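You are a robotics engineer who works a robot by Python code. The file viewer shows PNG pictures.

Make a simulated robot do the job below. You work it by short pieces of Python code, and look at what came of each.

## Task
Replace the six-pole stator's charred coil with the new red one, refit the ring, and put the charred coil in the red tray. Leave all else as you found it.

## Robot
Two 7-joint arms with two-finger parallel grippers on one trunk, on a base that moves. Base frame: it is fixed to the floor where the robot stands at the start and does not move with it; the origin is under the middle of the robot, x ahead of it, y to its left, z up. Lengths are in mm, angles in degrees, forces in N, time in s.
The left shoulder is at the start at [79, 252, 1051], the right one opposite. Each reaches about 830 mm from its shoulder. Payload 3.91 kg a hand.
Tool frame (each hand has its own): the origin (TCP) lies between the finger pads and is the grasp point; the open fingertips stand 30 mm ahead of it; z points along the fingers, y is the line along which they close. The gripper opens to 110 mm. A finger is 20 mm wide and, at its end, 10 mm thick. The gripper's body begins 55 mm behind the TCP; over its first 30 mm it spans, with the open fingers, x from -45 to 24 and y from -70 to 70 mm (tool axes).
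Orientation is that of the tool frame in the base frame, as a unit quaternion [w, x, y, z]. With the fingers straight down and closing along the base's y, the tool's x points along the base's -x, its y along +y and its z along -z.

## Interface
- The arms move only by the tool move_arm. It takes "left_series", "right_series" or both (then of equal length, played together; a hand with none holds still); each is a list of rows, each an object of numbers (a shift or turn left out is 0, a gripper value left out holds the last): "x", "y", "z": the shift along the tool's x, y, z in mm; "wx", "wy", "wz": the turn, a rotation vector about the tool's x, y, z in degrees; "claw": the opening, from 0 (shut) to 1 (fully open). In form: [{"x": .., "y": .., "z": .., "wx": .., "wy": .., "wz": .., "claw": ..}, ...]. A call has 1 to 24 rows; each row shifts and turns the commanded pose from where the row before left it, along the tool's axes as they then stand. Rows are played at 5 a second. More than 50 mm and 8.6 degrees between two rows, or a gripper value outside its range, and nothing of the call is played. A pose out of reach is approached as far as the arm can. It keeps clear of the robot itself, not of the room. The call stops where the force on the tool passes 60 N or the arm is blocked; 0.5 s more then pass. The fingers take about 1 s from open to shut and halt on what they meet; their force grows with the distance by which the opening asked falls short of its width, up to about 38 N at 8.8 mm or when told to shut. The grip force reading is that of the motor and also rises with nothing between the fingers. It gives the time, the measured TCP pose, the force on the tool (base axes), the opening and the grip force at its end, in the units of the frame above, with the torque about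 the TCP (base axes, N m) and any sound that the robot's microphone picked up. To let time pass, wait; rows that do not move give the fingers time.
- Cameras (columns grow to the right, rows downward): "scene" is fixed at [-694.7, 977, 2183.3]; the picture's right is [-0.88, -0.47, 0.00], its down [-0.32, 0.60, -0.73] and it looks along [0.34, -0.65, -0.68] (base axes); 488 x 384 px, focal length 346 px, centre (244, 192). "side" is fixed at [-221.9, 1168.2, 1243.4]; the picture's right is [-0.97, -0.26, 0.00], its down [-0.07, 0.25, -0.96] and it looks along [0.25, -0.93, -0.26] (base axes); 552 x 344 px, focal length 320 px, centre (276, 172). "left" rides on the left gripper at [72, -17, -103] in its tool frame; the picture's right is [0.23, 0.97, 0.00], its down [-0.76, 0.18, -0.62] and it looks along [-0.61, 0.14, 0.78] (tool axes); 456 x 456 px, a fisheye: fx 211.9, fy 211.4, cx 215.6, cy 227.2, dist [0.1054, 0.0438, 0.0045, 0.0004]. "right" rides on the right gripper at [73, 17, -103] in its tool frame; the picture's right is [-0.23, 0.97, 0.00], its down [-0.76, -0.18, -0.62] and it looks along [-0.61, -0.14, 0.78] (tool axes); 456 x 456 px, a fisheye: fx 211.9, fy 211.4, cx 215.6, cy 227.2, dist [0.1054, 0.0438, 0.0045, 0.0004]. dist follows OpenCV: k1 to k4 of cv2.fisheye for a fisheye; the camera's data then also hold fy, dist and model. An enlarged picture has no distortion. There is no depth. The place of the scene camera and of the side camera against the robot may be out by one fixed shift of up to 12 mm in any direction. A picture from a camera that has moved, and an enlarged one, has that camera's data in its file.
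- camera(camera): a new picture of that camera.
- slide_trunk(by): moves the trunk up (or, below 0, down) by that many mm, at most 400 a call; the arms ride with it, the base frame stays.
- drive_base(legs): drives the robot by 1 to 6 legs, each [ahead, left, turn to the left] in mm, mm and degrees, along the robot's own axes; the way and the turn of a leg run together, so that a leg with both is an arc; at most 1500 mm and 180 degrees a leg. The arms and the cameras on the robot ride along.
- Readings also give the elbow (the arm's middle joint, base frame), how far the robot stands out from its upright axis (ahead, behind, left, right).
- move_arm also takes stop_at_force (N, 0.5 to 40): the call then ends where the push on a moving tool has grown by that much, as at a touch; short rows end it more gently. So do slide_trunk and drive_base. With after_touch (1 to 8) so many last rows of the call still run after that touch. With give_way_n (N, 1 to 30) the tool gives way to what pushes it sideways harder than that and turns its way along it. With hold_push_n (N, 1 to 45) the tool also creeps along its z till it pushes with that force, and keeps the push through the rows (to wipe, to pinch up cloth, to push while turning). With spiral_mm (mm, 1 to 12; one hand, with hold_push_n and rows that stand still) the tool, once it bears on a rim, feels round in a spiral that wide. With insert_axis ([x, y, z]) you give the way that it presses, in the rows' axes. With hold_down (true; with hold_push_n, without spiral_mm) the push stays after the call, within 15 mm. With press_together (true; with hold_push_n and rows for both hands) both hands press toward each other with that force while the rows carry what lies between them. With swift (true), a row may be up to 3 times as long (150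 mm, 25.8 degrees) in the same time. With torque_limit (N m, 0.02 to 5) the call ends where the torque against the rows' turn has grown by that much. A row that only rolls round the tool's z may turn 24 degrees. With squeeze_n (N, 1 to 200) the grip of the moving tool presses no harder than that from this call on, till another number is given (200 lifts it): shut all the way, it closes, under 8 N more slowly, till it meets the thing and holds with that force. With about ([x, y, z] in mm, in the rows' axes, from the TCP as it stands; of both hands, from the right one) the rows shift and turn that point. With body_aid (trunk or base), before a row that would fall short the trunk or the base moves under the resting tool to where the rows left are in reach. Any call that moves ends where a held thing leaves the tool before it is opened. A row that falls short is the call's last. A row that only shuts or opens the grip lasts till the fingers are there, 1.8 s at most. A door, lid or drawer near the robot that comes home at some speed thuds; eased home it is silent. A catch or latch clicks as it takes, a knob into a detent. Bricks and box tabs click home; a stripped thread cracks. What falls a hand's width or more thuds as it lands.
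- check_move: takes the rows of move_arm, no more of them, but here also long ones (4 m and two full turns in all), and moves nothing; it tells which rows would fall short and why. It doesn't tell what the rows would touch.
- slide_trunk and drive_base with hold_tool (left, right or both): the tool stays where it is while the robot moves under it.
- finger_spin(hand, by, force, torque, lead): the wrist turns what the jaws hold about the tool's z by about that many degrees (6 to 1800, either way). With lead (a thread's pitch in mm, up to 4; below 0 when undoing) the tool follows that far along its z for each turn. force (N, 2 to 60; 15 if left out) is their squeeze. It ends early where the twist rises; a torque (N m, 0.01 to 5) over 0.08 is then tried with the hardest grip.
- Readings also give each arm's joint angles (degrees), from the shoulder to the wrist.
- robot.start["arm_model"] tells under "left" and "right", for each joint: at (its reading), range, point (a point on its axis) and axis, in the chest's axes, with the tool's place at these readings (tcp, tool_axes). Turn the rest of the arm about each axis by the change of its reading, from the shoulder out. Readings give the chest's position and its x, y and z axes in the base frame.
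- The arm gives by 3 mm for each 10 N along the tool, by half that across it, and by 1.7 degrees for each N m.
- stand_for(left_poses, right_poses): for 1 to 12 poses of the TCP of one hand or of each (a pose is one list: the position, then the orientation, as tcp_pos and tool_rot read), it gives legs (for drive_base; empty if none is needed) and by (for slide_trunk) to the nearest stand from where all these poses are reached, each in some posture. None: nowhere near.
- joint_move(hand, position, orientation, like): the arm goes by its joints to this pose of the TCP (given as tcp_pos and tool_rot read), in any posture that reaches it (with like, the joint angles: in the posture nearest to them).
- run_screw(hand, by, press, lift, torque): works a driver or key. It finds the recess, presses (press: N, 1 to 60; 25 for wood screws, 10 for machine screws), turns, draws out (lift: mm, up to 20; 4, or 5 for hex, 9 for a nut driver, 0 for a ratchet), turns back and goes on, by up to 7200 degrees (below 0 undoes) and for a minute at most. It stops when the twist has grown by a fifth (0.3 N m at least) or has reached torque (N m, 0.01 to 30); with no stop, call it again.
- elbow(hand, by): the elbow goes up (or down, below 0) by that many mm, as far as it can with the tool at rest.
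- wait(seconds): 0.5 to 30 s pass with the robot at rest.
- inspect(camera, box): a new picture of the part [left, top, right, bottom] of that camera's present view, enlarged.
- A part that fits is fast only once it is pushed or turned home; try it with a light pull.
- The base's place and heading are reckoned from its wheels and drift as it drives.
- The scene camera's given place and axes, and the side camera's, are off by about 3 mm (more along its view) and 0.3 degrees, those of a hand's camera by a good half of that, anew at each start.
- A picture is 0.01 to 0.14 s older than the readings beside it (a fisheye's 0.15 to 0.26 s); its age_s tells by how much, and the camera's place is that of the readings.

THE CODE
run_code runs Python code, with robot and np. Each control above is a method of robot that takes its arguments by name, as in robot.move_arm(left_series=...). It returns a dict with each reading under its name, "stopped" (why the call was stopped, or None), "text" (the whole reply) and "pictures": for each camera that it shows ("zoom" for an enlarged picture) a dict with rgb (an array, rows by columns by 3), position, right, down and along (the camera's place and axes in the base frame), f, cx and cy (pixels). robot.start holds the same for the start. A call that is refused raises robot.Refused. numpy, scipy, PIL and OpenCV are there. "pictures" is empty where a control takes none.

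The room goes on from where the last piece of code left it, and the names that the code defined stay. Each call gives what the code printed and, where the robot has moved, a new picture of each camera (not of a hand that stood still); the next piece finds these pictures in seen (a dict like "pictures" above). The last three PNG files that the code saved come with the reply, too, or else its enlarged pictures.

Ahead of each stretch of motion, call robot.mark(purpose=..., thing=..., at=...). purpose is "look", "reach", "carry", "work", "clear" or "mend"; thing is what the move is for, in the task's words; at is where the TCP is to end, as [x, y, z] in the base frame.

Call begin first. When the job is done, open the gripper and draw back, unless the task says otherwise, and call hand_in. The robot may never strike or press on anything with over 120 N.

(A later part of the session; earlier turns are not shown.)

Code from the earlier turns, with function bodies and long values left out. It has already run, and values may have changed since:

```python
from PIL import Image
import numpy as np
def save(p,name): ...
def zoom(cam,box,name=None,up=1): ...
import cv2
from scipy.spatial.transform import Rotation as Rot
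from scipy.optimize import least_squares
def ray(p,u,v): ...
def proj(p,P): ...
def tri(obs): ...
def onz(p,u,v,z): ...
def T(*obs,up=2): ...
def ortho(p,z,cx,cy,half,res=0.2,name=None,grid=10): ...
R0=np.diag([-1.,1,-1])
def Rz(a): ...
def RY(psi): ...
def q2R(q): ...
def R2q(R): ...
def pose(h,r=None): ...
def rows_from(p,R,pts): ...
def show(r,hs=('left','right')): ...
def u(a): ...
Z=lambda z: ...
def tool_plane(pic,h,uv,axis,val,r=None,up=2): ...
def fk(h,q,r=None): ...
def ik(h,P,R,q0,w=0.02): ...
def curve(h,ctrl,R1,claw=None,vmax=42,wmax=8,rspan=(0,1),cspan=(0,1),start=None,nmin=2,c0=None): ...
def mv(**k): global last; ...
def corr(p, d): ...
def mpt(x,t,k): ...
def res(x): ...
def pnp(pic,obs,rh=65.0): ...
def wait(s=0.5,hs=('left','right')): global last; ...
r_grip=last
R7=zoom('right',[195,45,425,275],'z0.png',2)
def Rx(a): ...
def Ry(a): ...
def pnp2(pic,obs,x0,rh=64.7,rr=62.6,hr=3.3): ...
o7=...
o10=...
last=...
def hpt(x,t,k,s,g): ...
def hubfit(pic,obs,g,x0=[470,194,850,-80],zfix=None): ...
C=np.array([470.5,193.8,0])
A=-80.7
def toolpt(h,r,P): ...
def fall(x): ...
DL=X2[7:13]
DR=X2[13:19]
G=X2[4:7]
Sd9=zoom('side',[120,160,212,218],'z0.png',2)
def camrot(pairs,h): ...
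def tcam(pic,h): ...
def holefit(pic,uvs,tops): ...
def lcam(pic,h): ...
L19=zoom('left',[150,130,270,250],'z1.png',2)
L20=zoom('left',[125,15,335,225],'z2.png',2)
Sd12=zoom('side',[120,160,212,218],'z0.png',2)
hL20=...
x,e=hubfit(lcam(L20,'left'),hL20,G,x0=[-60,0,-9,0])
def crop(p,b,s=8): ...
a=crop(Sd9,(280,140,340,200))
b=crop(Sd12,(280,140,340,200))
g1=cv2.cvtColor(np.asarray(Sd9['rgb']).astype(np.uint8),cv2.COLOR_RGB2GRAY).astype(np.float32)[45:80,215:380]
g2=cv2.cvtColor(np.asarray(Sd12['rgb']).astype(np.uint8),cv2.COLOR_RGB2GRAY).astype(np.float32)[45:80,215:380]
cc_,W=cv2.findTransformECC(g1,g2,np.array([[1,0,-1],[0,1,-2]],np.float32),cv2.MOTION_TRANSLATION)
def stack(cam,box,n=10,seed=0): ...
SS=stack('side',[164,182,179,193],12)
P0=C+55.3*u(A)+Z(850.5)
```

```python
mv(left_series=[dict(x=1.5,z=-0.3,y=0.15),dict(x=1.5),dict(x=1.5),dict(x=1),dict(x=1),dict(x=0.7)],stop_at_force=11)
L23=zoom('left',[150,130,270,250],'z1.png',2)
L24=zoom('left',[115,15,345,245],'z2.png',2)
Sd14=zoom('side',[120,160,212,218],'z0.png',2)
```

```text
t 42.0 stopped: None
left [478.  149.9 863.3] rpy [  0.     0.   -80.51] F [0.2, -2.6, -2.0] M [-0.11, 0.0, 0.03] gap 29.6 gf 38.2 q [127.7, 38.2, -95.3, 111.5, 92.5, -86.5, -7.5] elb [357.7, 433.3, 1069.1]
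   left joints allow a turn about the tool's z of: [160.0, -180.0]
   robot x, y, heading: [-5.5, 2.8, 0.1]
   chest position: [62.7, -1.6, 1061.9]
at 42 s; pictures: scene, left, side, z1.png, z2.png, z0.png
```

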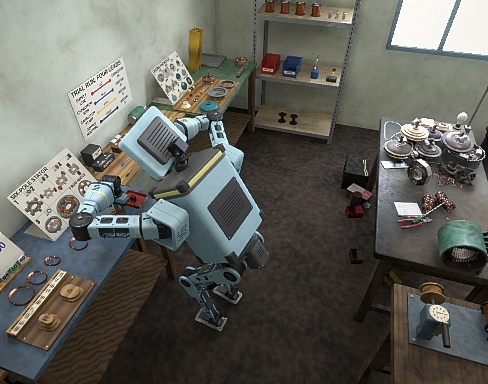

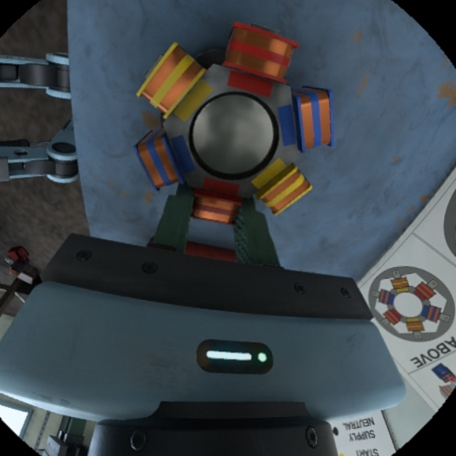

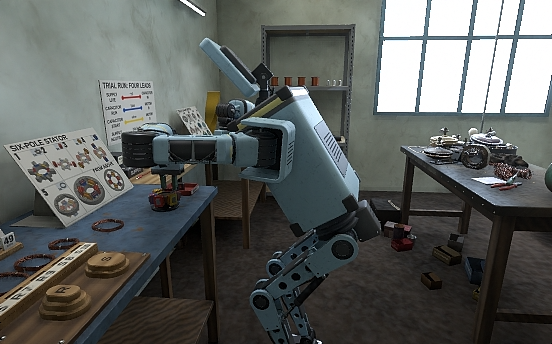

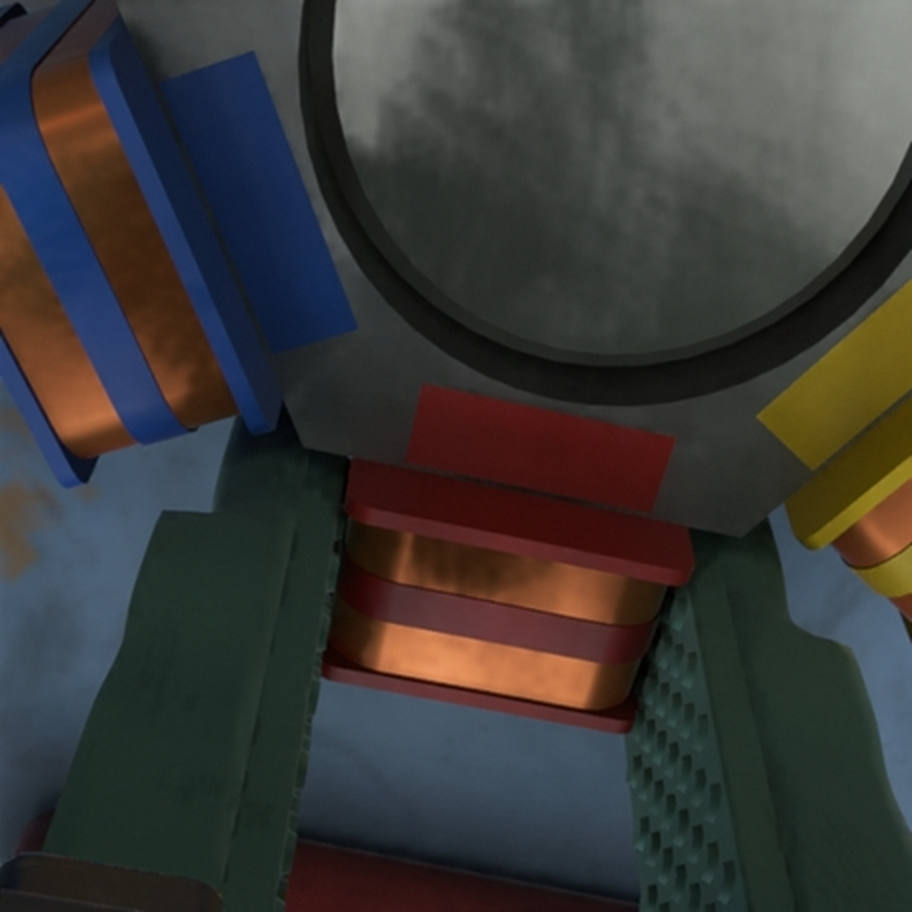

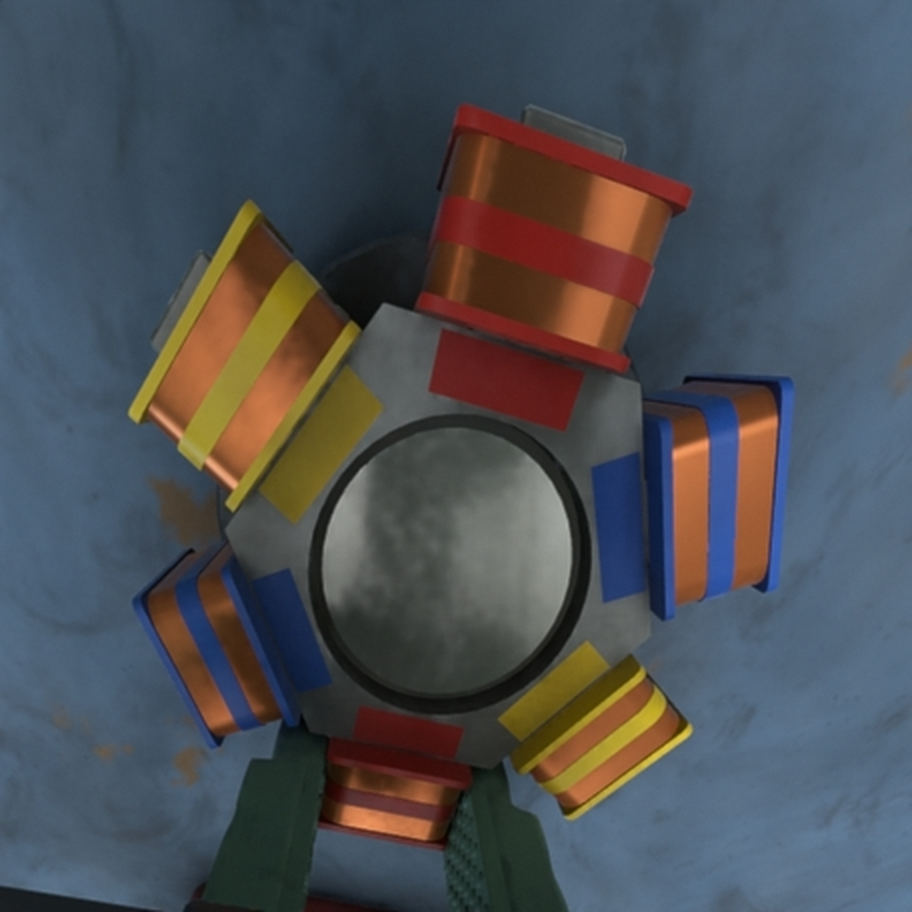

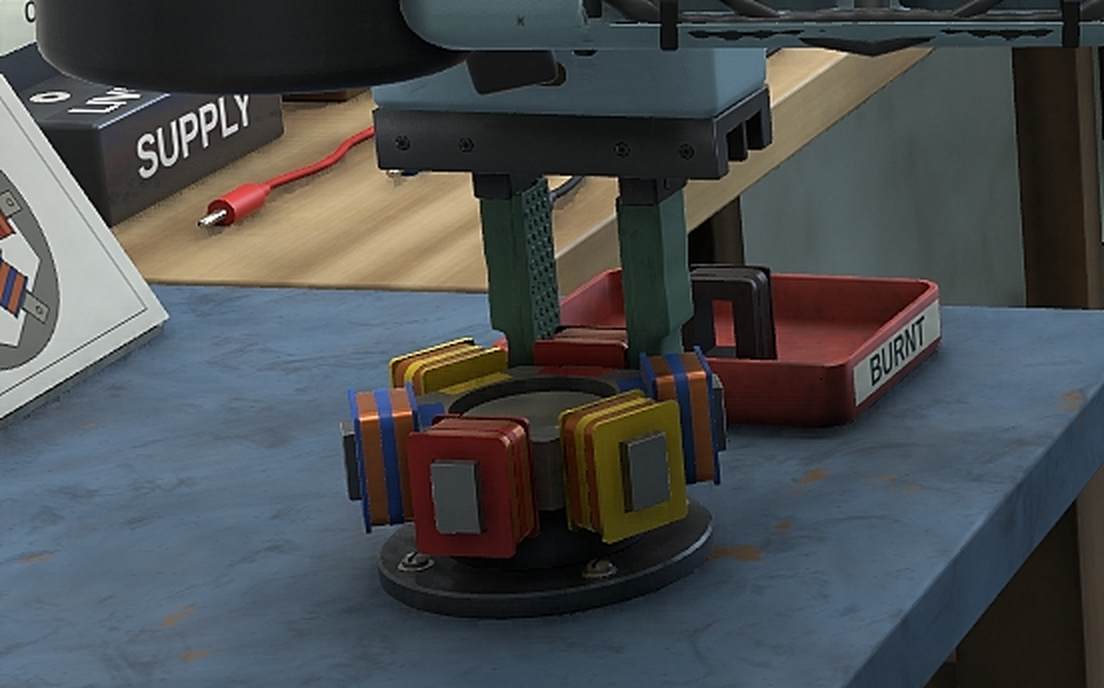

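```python
mv(left_series=[dict(x=0.7,z=0.4)],stop_at_force=8)
L25=zoom('left',[150,130,270,250],'z0.png',2)
lp=np.array([480,375,975.])
robot.mark(purpose='clear',thing='new red coil',at=[float(v) for v in lp])
mv(left_series=[dict(x=-0.8,claw=35/110)])
mv(left_series=[dict(z=-8),dict(z=-16),dict(z=-22)])
L26=zoom('left',[135,45,305,215],'z1.png',2)
```

```text
t 42.3 stopped: None
left [477.4 149.7 864.4] rpy [  0.09   0.07 -80.59] F [0.4, -3.2, 0.2] M [-0.07, -0.04, 0.01] gap 29.6 gf 38.1 q [127.7, 38.4, -95.2, 111.7, 92.4, -86.4, -7.5] elb [356.9, 435.1, 1071.8]
   left joints allow a turn about the tool's z of: [160.0, -180.0]
   robot x, y, heading: [-5.5, 2.8, 0.1]
   chest position: [62.7, -1.7, 1061.9]
t 43.1 stopped: None
left [477.4 151.8 862.8] rpy [  0.09   0.07 -80.59] F [-0.7, 0.9, 0.1] M [0.0, 0.0, -0.01] gap 35.6 gf 0.0 q [127.6, 38.4, -95.2, 111.6, 92.3, -86.4, -7.6] elb [357.7, 434.9, 1070.7]
   left joints allow a turn about the tool's z of: [160.0, -180.0]
   robot x, y, heading: [-5.5, 2.8, 0.1]
   chest position: [62.6, -1.4, 1061.9]
t 44.0 stopped: None
left [476.4 150.4 908.1] rpy [  0.16  -0.01 -80.59] F [0.1, -0.3, -0.1] M [0.03, 0.01, -0.01] gap 35.6 gf 0.1 q [131.2, 38.4, -91.6, 111.3, 97.1, -90.8, -7.7] elb [355.6, 435.0, 1088.4]
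   left joints allow a turn about the tool's z of: [160.0, -180.0]
   robot x, y, heading: [-5.5, 2.8, 0.1]
   chest position: [62.5, -1.5, 1062.0]
at 44 s; pictures: scene, left, side, z0.png, z1.png
```

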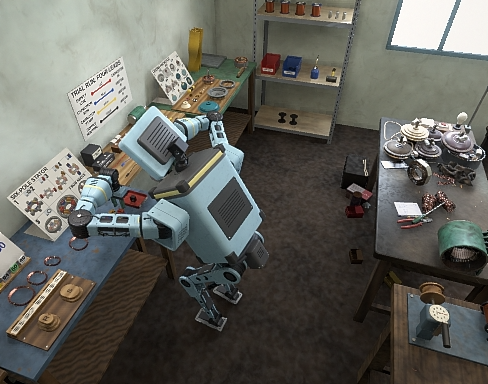

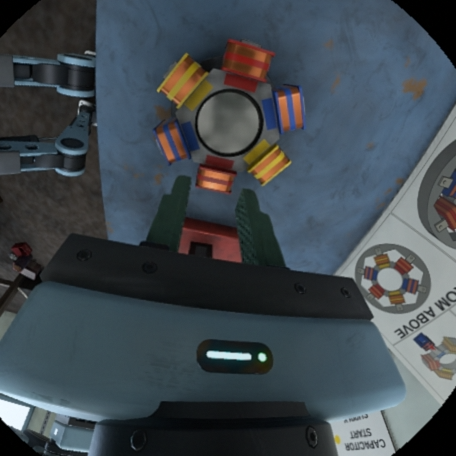

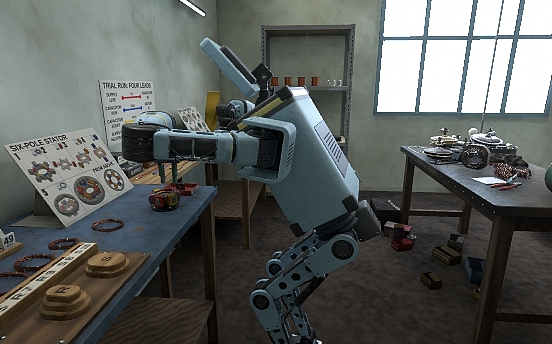

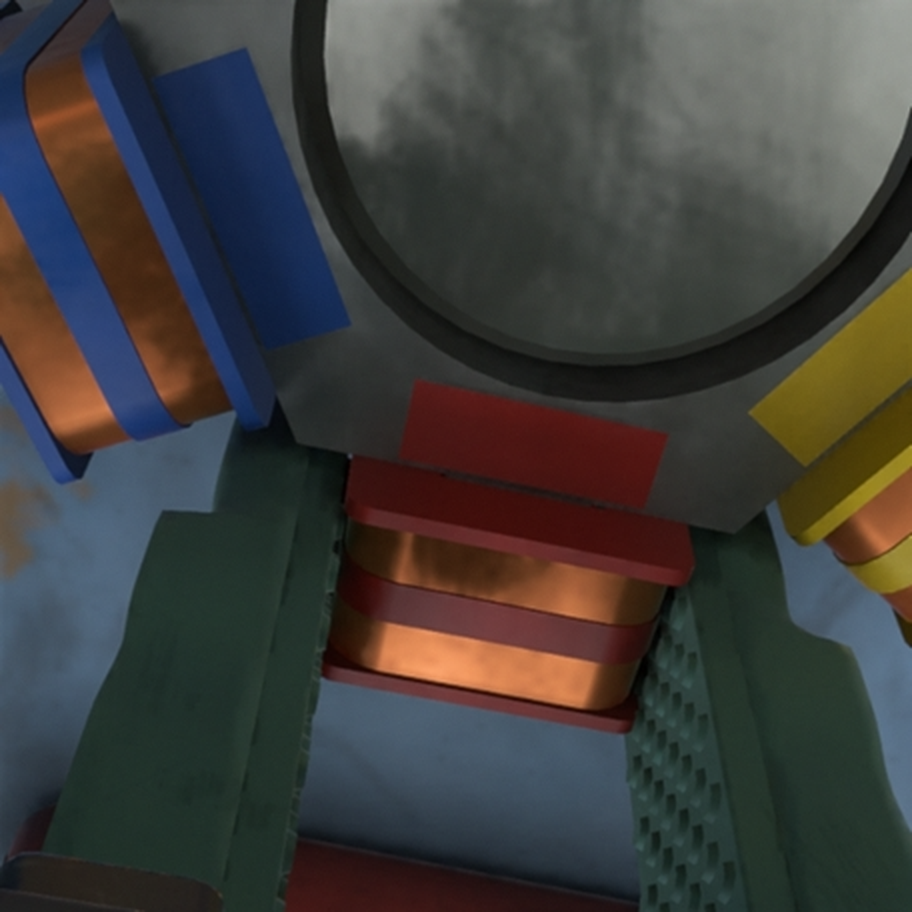

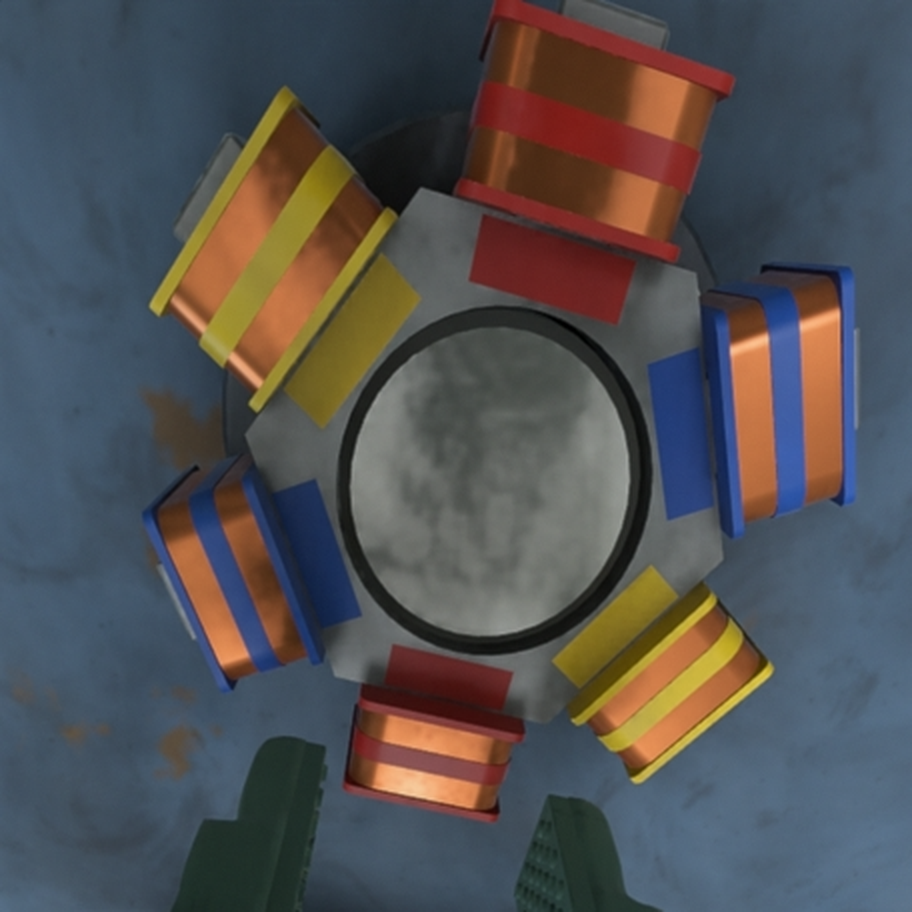

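```python
hL26=[('lab',0,-1,(393,644)),('lab',0,1,(514,673)),('lab',1,-1,(552,661)),('lab',1,1,(651,564)),('lab',2,-1,(667,520)),('lab',2,1,(648,363)),('lab',3,-1,(618,325)),('lab',3,1,(469,279)),('lab',4,-1,(421,298)),('lab',4,1,(322,429)),('lab',5,-1,(317,479)),('lab',5,1,(361,616)),('hex',0,0,(548,725)),('hex',1,0,(723,560)),('hex',2,0,(696,273)),('hex',3,0,(420,186)),('hex',4,0,(246,436)),('hex',5,0,(334,677))]
hx,e=hubfit(corr(L26,DL),hL26,G);print(hx,e)
outer={0:[(343,789),(498,823)],1:[(637,784),(776,671)],2:[(856,503),(853,266)],3:[(736,75),None],4:[(285,85),(149,308)],5:[(142,513),(223,692)]}
for k,v in outer.items():
    print(k,[ (Rz(-hx[3]-60*k)@(onz(corr(L26,DL),a[0]/2,a[1]/2,hx[2]+7.5)-hx[:3]))[:2] for a in v if a])
R12=zoom('right',[195,45,425,275],'z0.png',2)
show(last)
lp=np.array([490,385,985.])
for psi in(-40,-25,-10):
    q=tcam(robot.start['pictures']['left'],'left');Rr=RY(psi)
    print(psi,proj(q,[Rr.T@(C+74*u(a)+Z(860)-lp) for a in(0,90,180,270)]).round().tolist())
```

```text
[470.55 194.89 853.73 -80.56] 0.8056643850795133
0 [array([ 51.41, -14.82]), array([51.78, 14.84])]
1 [array([ 51.48, -14.36]), array([52.01, 15.  ])]
2 [array([ 52.19, -14.56]), array([52.1 , 15.14])]
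3 [array([ 52.37, -14.74])]
4 [array([ 52.07, -15.22]), array([52.12, 14.59])]
5 [array([ 51.67, -15.37]), array([51.82, 13.89])]
t 44.0 stopped: None
left [476.4 150.4 908.1] rpy [  0.16  -0.01 -80.59] F [0.1, -0.3, -0.1] M [0.03, 0.01, -0.01] gap 35.6 gf 0.1 q [131.2, 38.4, -91.6, 111.3, 97.1, -90.8, -7.7] elb [355.6, 435.0, 1088.4]
right [ 398.4 -215.7  935.5] rpy [  2.03   0.35 -19.33] F [0.1, -0.6, -11.4] M [-0.65, 0.27, 0.0] gap 14.1 gf 37.7 q [134.5, 55.3, -88.2, 129.4, -77.5, 92.5, -85.9] elb [289.1, -507.7, 1093.4]
   left joints allow a turn about the tool's z of: [160.0, -180.0]
   robot x, y, heading: [-5.5, 2.8, 0.1]
   chest position: [62.5, -1.5, 1062.0]
-40 [[120.0, 242.0], [123.0, 183.0], [46.0, 164.0], [57.0, 226.0]]
-25 [[93.0, 220.0], [113.0, 160.0], [33.0, 119.0], [27.0, 188.0]]
-10 [[70.0, 191.0], [109.0, 134.0], [32.0, 67.0], [4.0, 140.0]]
at 44 s; pictures: z0.png
```

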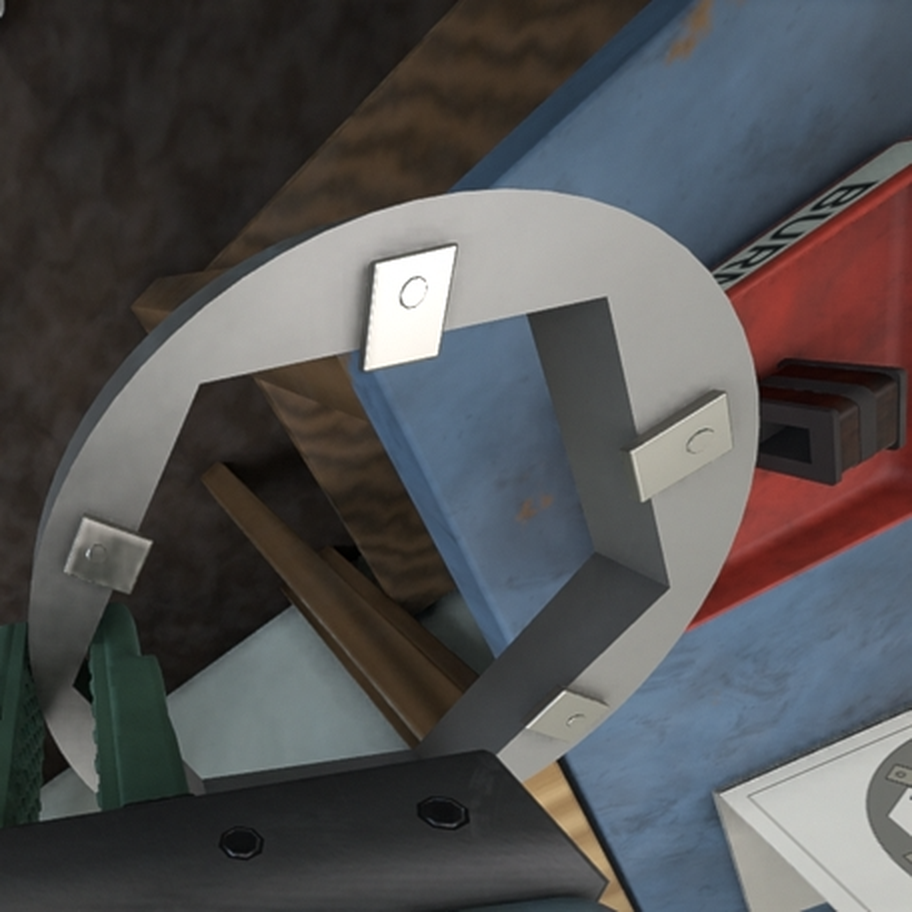

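```python
xr,e=pnp2(lcam(R12,'right'),o10,[0,66,-12,-62,0,0],rh=65.07,rr=63.0,hr=3.25);print('ring in level tool frame',xr,e)
xr7,e=pnp2(lcam(R7,'right'),o7,[0,66,-12,-62,0,0],rh=65.07,rr=63.0,hr=3.25);print('at grip',xr7,e)
psi=-80.6-xr[3]
Rt=RY(psi)@Rx(-1.15)
pg,Rg=pose('right',r_grip);print('ring centre at grip',pg+Rg@R0@xr7[:3])
cen=np.array([470.6,194.8,0])
tg=cen-Rt@R0@xr[:3];tg[2]=899;print(psi,tg)
lp=np.array([485,375,1000.])
lrows=curve('left',[pose('left')[0]+Z(70),lp],RY(-15),claw=1.0,vmax=42,rspan=(0,1))
p,R=pose('right')
rrows=curve('right',[[430,0,940],tg+Z(45),tg],Rt,vmax=32)+[dict(),dict()]
lrows+= [dict()]*(len(rrows)-len(lrows))
print(len(lrows),len(rrows),robot.check_move(left_series=lrows,right_series=rrows)['text'])
robot.mark(purpose='carry',thing='ring',at=[float(tg[0]),float(tg[1]),861.])
mv(left_series=lrows,right_series=rrows)
r_rh=last
R13=zoom('right',[195,45,425,275],'z0.png',2)
Sd15=zoom('side',[120,160,212,218],'z2.png',2)
```

```text
ring in level tool frame [  2.91  66.27 -13.85 -62.52  -0.79  -0.35] 0.7127914686150588
at grip [  2.16  66.13 -12.54 -61.95  -0.48  -0.47] 0.5642775845273962
ring centre at grip [471.1  192.96 848.56]
-18.081013537522125 [447.19 132.45 899.  ]
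18 18 every row is in reach
t 48.5 stopped: None
left [ 484.9  376.5 1001.8] rpy [ -0.02   0.11 -15.06] F [0.1, 0.7, 0.9] M [-0.03, 0.02, -0.01] gap 109.9 gf 0.1 q [142.7, 64.9, -91.5, 102.7, 102.2, -104.3, 24.1] elb [236.8, 541.7, 1109.6]
right [449.4 133.5 901. ] rpy [  1.39  -0.01 -18.06] F [0.5, 0.3, -10.1] M [-0.66, 0.24, 0.03] gap 14.1 gf 38.7 q [130.0, -7.9, -91.5, 79.4, -83.1, 87.5, -74.7] elb [402.9, -175.6, 1091.6]
   left joints allow a turn about the tool's z of: [190.0, -150.0]
   right joints allow a turn about the tool's z of: [200.0, -90.0]
   robot x, y, heading: [-5.5, 2.8, 0.1]
   chest position: [61.6, 0.2, 1063.6]
at 49 s; pictures: scene, right, left, side, z0.png, z2.png
```

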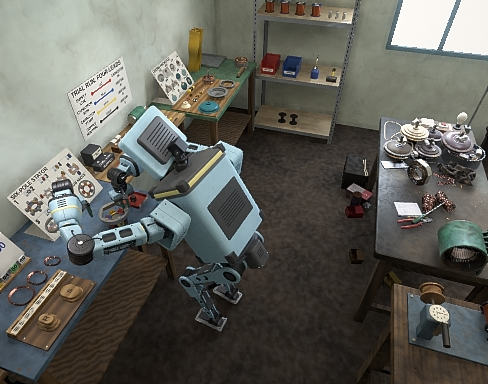

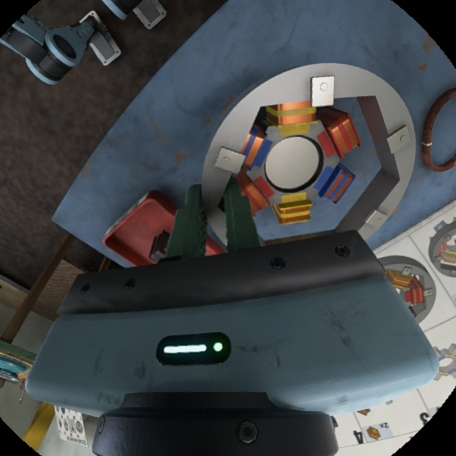

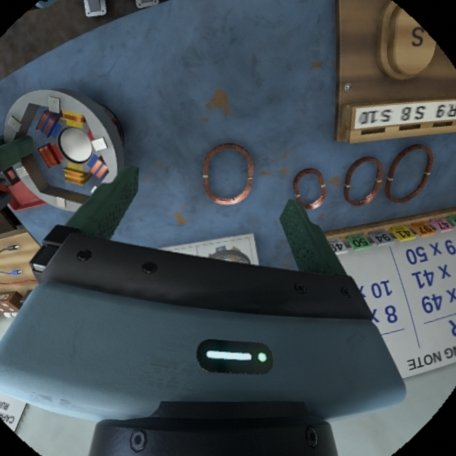

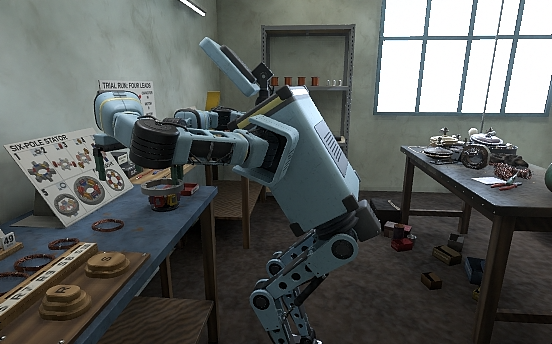

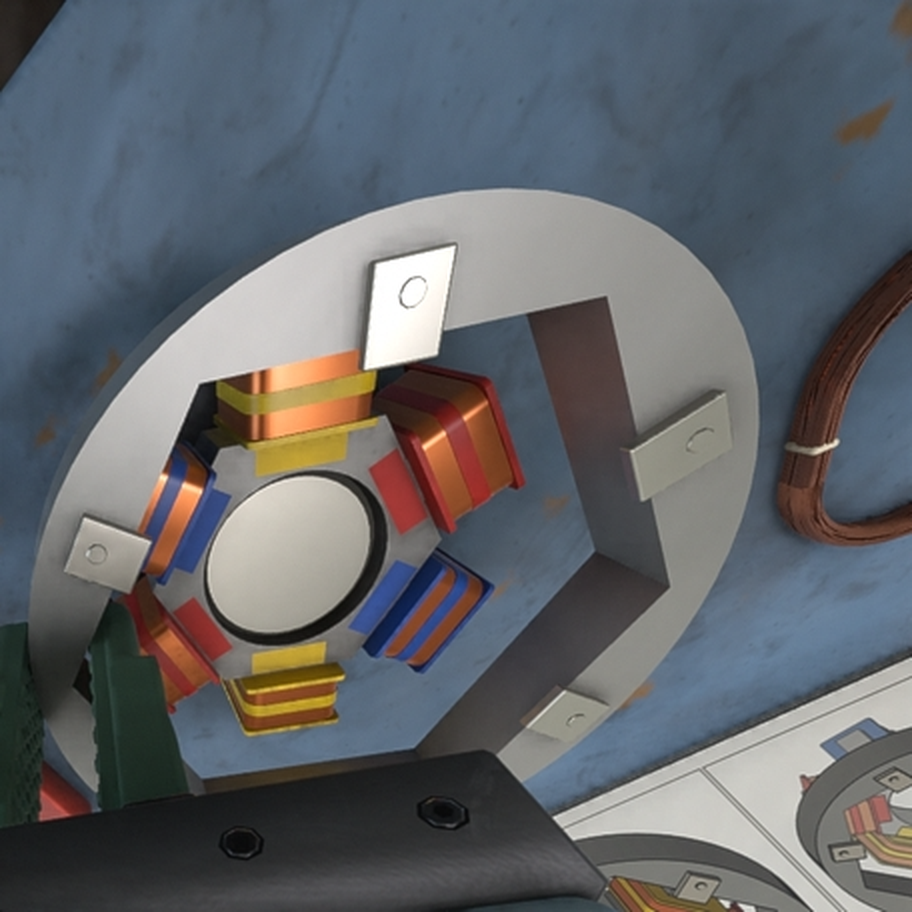

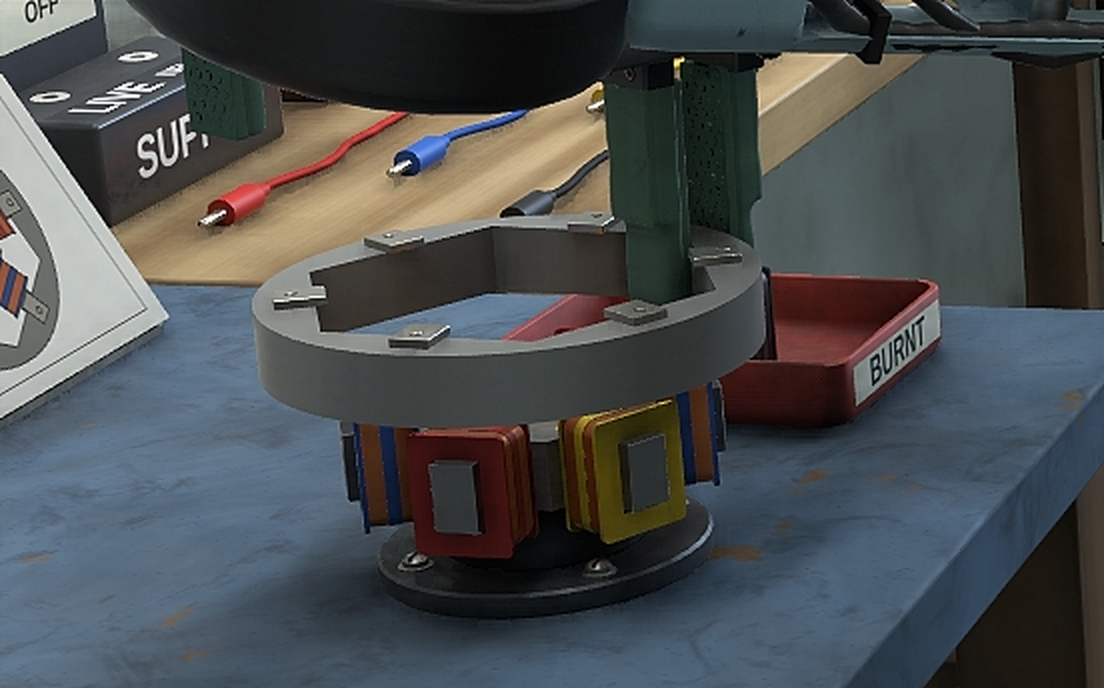

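```python
R14=zoom('right',[235,100,360,225],'z0.png',2)
L27=zoom('left',[0,85,128,213],'z1.png',2)
S2=zoom('scene',[75,182,156,246],'z2.png',2)
```

```text
at 49 s; pictures: z0.png, z1.png, z2.png
```

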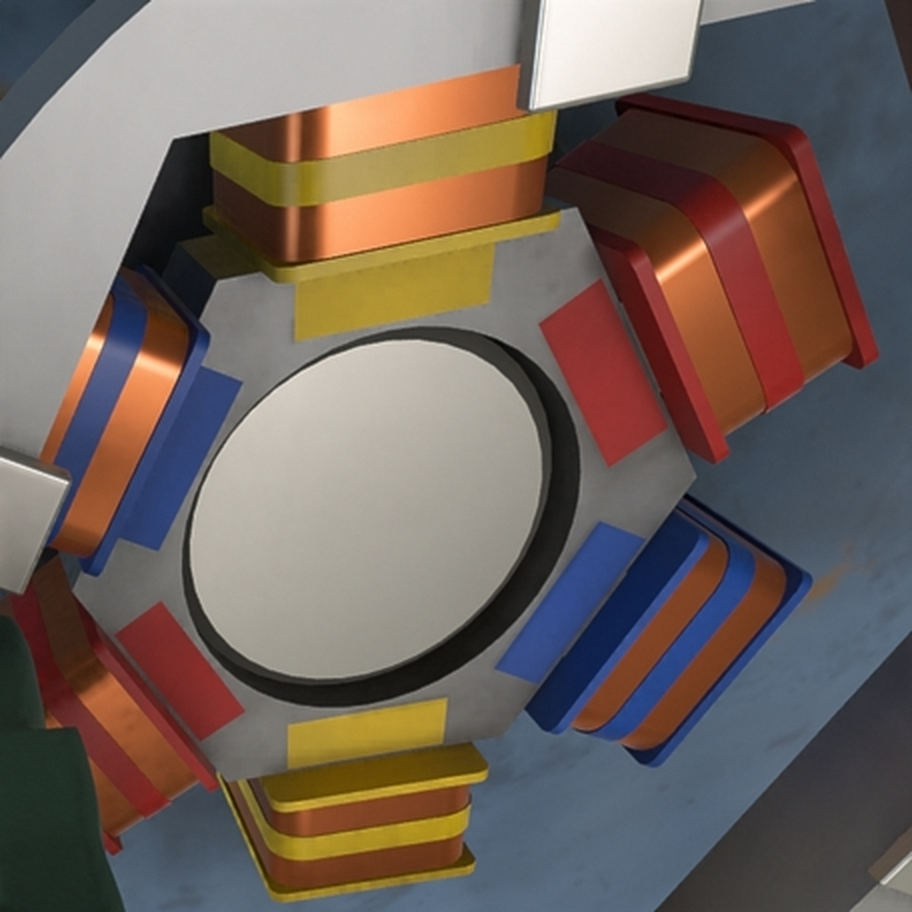

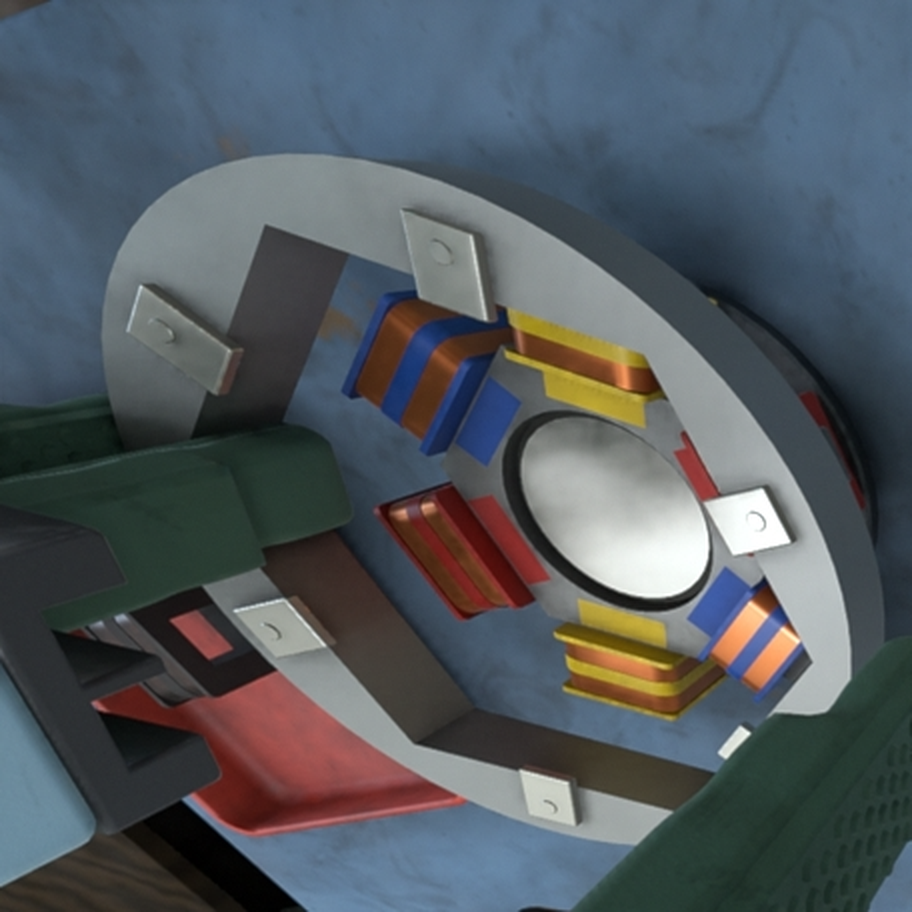

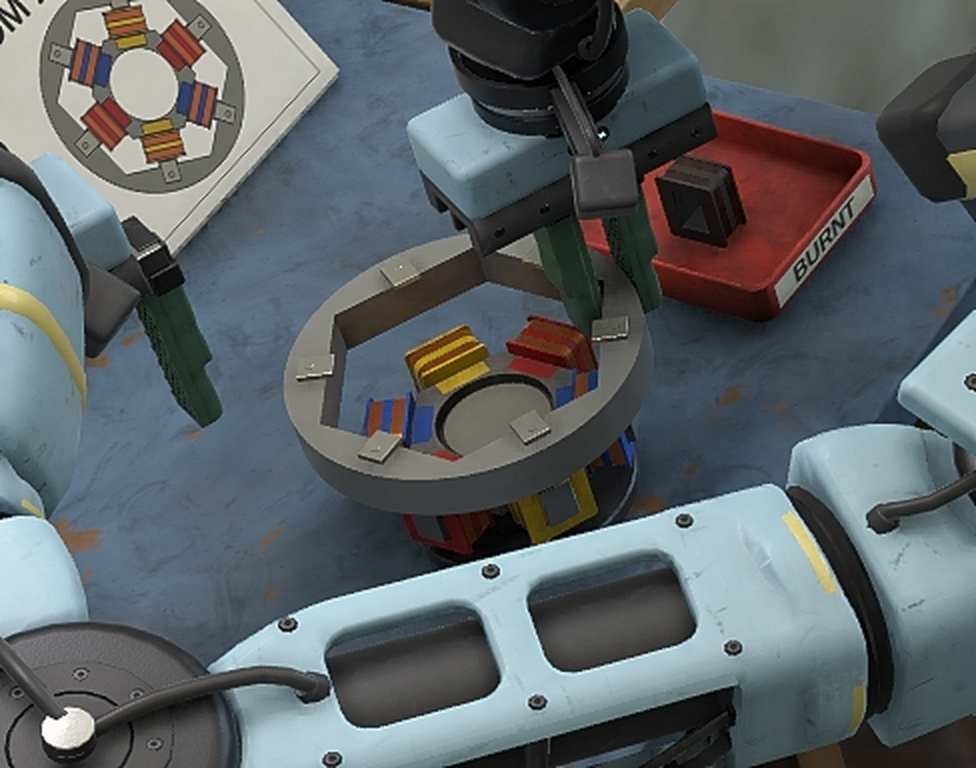

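```python
hR14=[('lab',0,-1,(162,600)),('lab',0,1,(246,710)),('lab',1,-1,(287,724)),('lab',1,1,(447,697)),('lab',2,-1,(496,666)),('lab',2,1,(599,521)),('lab',3,-1,(609,467)),('lab',3,1,(539,324)),('lab',4,-1,(489,303)),('lab',4,1,(295,342)),('lab',5,-1,(244,381)),('lab',5,1,(158,551)),('hex',2,0,(696,477)),('hex',3,0,(577,207)),('hex',1,0,(505,735)),('hex',4,0,(216,280))]
hL27=[('lab',0,-1,(492,495)),('lab',0,1,(551,579)),('lab',1,-1,(578,599)),('lab',1,1,(665,625)),('lab',2,-1,(689,618)),('lab',2,1,(724,567)),('lab',3,1,(673,451)),('lab',4,-1,(645,428)),('lab',4,1,(547,394)),('lab',5,-1,(523,401)),('lab',5,1,(488,466))]
oL27=[('riv',5,(162,329)),('riv',4,(441,252)),('riv',3,(756,521)),('riv',1,(550,806)),('riv',0,(271,629)),('hex',4,(265,225)),('hex',0,(414,742))]
def relfit(views,x0):
    def f(x):
        r=[];Rm=Rot.from_rotvec([x[8],x[9],0],degrees=True).as_matrix()
        for i,(hp,ho,rp,ro,d) in enumerate(views):
            sh=x[10:13] if i else 0
            r+=[proj(corr(hp,d),hpt(x,t,k,s,G)+sh)[0]*2-np.array(uv)-.5 for t,k,s,uv in ho]
            r+=[proj(corr(rp,d),x[:3]+x[4:7]+sh+Rm@mpt(np.r_[0,0,0,x[3]+x[7],65.07,63.02,3.25],t,k))[0]*2-np.array(uv)-.5 for t,k,uv in ro]
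        return np.r_[np.ravel(r),x[10:13]/3]
    s=least_squares(f,x0);sd=np.sqrt(np.diag(np.linalg.inv(s.jac.T@s.jac)))
    print('hub',s.x[:4],'ring rel',s.x[4:10],'sd',sd[4:10],'sh',s.x[10:],'rms',np.sqrt(np.mean(s.fun**2)));return s.x
x0=np.r_[470,194,850,-80.6,0,0,38,0,0,0,0,0,0]
vr=(R14,hR14,R13,o10,DR);vl=(L27,hL27,L27,oL27,DL)
relfit([vr],x0);relfit([vl],x0);xf=relfit([vr,vl],x0)
```

```text
hub [470.79 195.95 850.18 -80.52] ring rel [ 1.68  0.39 39.68 -0.04  0.32 -0.63] sd [0.14 0.11 0.28 0.09 0.22 0.19] sh [0. 0. 0.] rms 0.839813702347169
hub [470.59 195.77 850.85 -80.64] ring rel [ 1.96  0.06 38.7  -0.09  0.5  -0.27] sd [0.18 0.6  0.78 0.17 0.21 0.16] sh [0. 0. 0.] rms 0.756892794402132
hub [470.72 195.92 850.3  -80.53] ring rel [ 1.8   0.45 39.33 -0.05  0.48 -0.5 ] sd [0.07 0.06 0.12 0.07 0.12 0.1 ] sh [-0.01 -0.56 -0.04] rms 0.867414146497066
at 49 s; pictures: none, as the robot has not moved
```

```python
p,R=pose('right')
Rn=Rot.from_rotvec([-0.45,0.3,0.05],degrees=True).as_matrix()@R
d=np.array([-1.6,-0.15,0])
mv(right_series=rows_from(np.zeros(3),R,[(d+Z(-5),Rn,None),(d+Z(-11),Rn,None),(d+Z(-14.5),Rn,None),(d+Z(-15),Rn,None)]),stop_at_force=5)
r_rh2=last
R15=zoom('right',[235,100,360,225],'z0.png',2)
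L28=zoom('left',[0,85,128,213],'z1.png',2)
Sd16=zoom('side',[120,160,212,218],'z2.png',2)
R16=zoom('right',[195,45,425,275])
```

```text
t 49.6 stopped: None
right [446.7 132.6 885.1] rpy [  0.58  -0.02 -18.06] F [-0.1, 0.1, -10.5] M [-0.66, 0.22, 0.0] gap 14.1 gf 38.1 q [128.7, -8.2, -92.8, 79.5, -83.8, 86.9, -74.4] elb [402.6, -174.9, 1081.1]
   right joints allow a turn about the tool's z of: [210.0, -90.0]
   robot x, y, heading: [-5.5, 2.8, 0.1]
   chest position: [61.6, 0.2, 1063.6]
at 50 s; pictures: scene, right, side, z0.png, z1.png, z2.png
```

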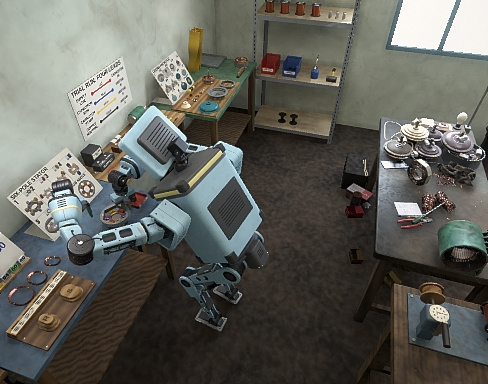

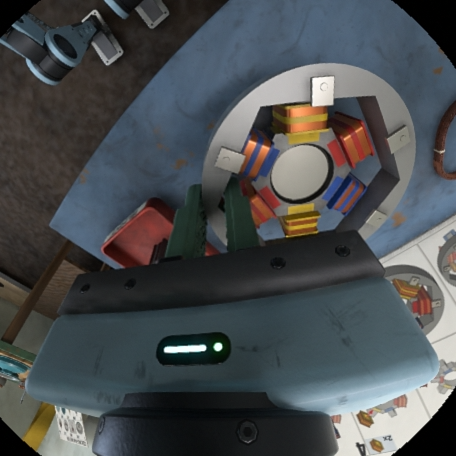

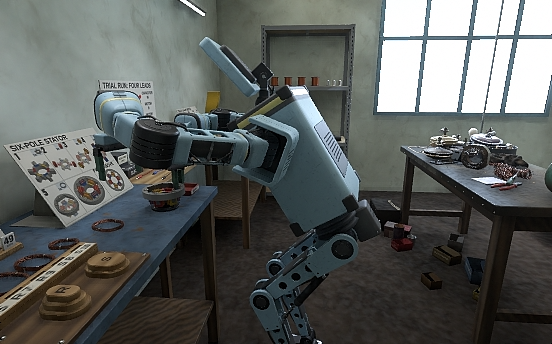

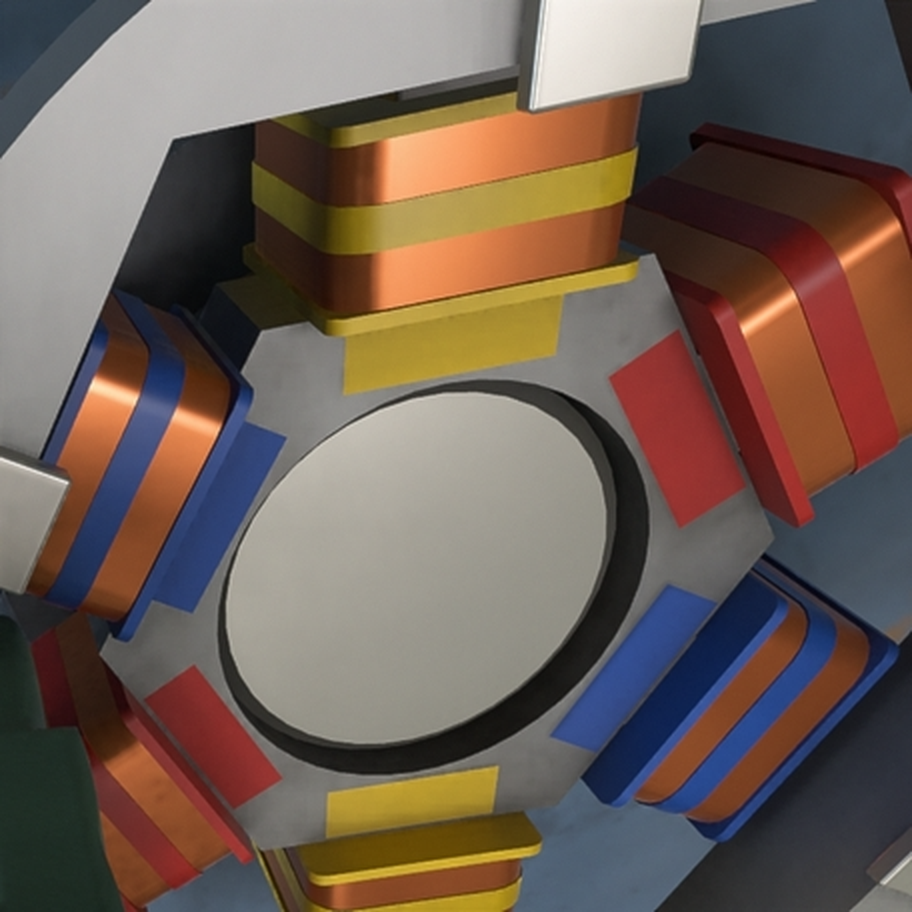

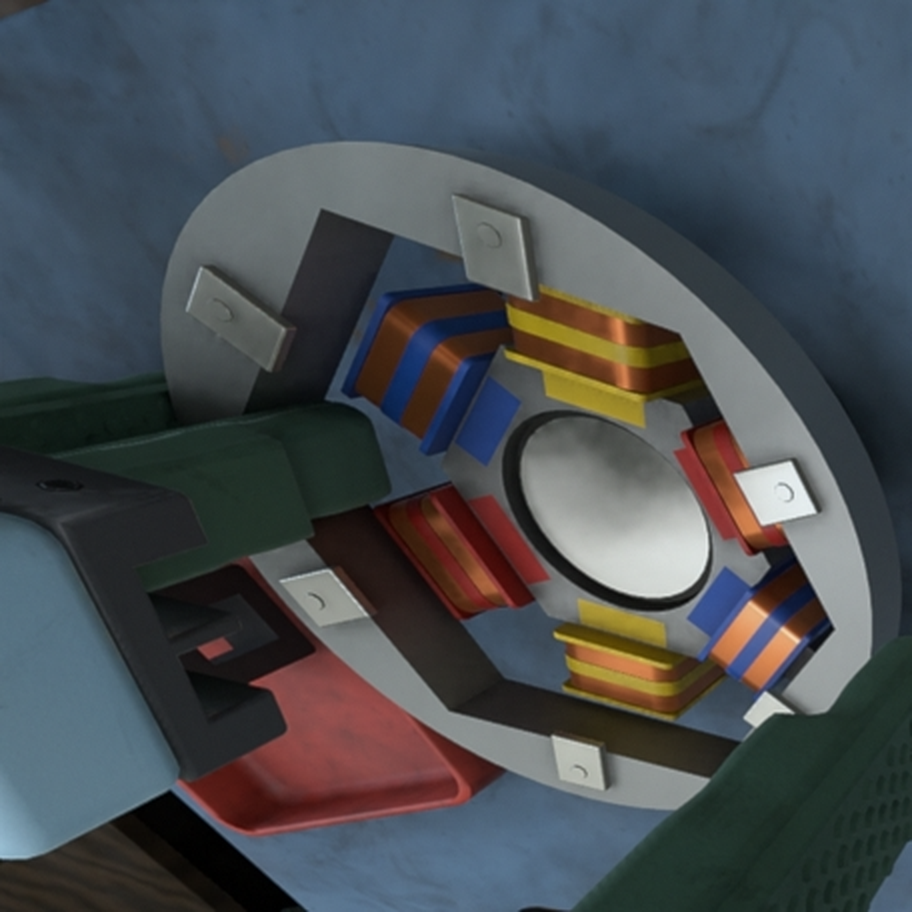

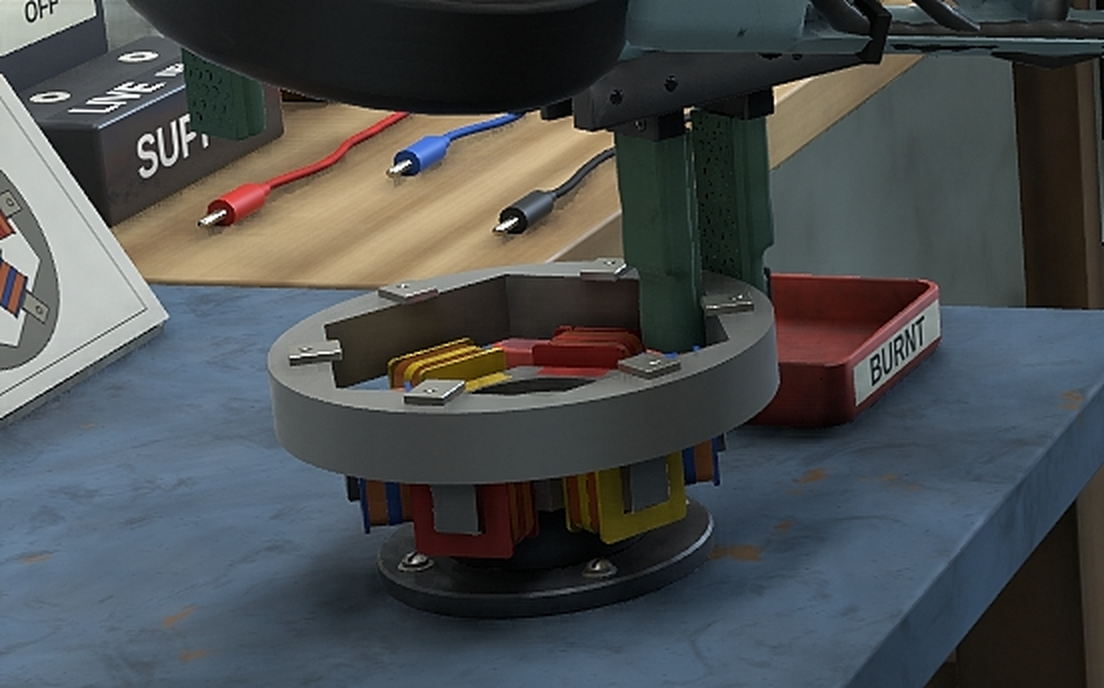

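```python
hR15=[('lab',0,-1,(194,664)),('lab',0,1,(283,778)),('lab',1,-1,(327,793)),('lab',1,1,(499,765)),('lab',2,-1,(552,734)),('lab',2,1,(668,585)),('lab',3,-1,(681,528)),('lab',3,1,(608,378)),('lab',4,-1,(555,355)),('lab',4,1,(344,395)),('lab',5,-1,(287,436)),('lab',5,1,(192,614)),('hex',2,0,(774,539)),('hex',3,0,(653,253)),('hex',1,0,(559,805)),('hex',4,0,(260,330)),('hex',5,0,(100,651))]
oL28=[('riv',5,(221,310)),('riv',4,(488,235)),('riv',3,(785,492)),('riv',1,(580,771)),('riv',0,(316,600)),('hex',4,(321,208)),('hex',0,(449,711)),('hex',3,(679,332)),('hex',2,(834,630))]
xf=relfit([(R15,hR15,R16,o10,DR),(L28,hL27,L28,oL28,DL)],x0)
```

```text
hub [470.74 194.77 849.41 -80.5 ] ring rel [-0.35  0.35 24.36 -0.06 -0.28 -0.16] sd [0.06 0.06 0.12 0.07 0.12 0.11] sh [-0.07  0.74  1.12] rms 0.9375813680921713
at 50 s; pictures: none, as the robot has not moved
```

```python
p,R=pose('right')
Rn=Rot.from_rotvec([0.15,0.05,0.05],degrees=True).as_matrix()@R
d=np.array([0.3,-0.3,0])
robot.mark(purpose='work',thing='ring',at=[float(p[0]),float(p[1]),861.])
mv(right_series=rows_from(np.zeros(3),R,[(d+Z(-z),Rn,None) for z in (2,4,7,11,15,19,22,24,25.5)]),stop_at_force=7)
R17=zoom('right',[195,45,425,275],'z0.png',2)
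L29=zoom('left',[0,85,128,213],'z1.png',2)
Sd17=zoom('side',[120,165,212,223],'z2.png',2)
```

```text
t 51.7 stopped: None
right [445.7 132.9 861.3] rpy [  1.     0.28 -18.3 ] F [2.0, -1.3, -5.6] M [-0.57, 0.3, -0.03] gap 14.1 gf 37.6 q [126.3, -8.2, -95.1, 79.6, -85.5, 84.2, -74.4] elb [401.8, -175.8, 1070.4]
   right joints allow a turn about the tool's z of: [240.0, -90.0]
   robot x, y, heading: [-5.5, 2.8, 0.1]
   chest position: [61.5, 0.4, 1066.3]
at 52 s; pictures: scene, right, side, z0.png, z1.png, z2.png
```

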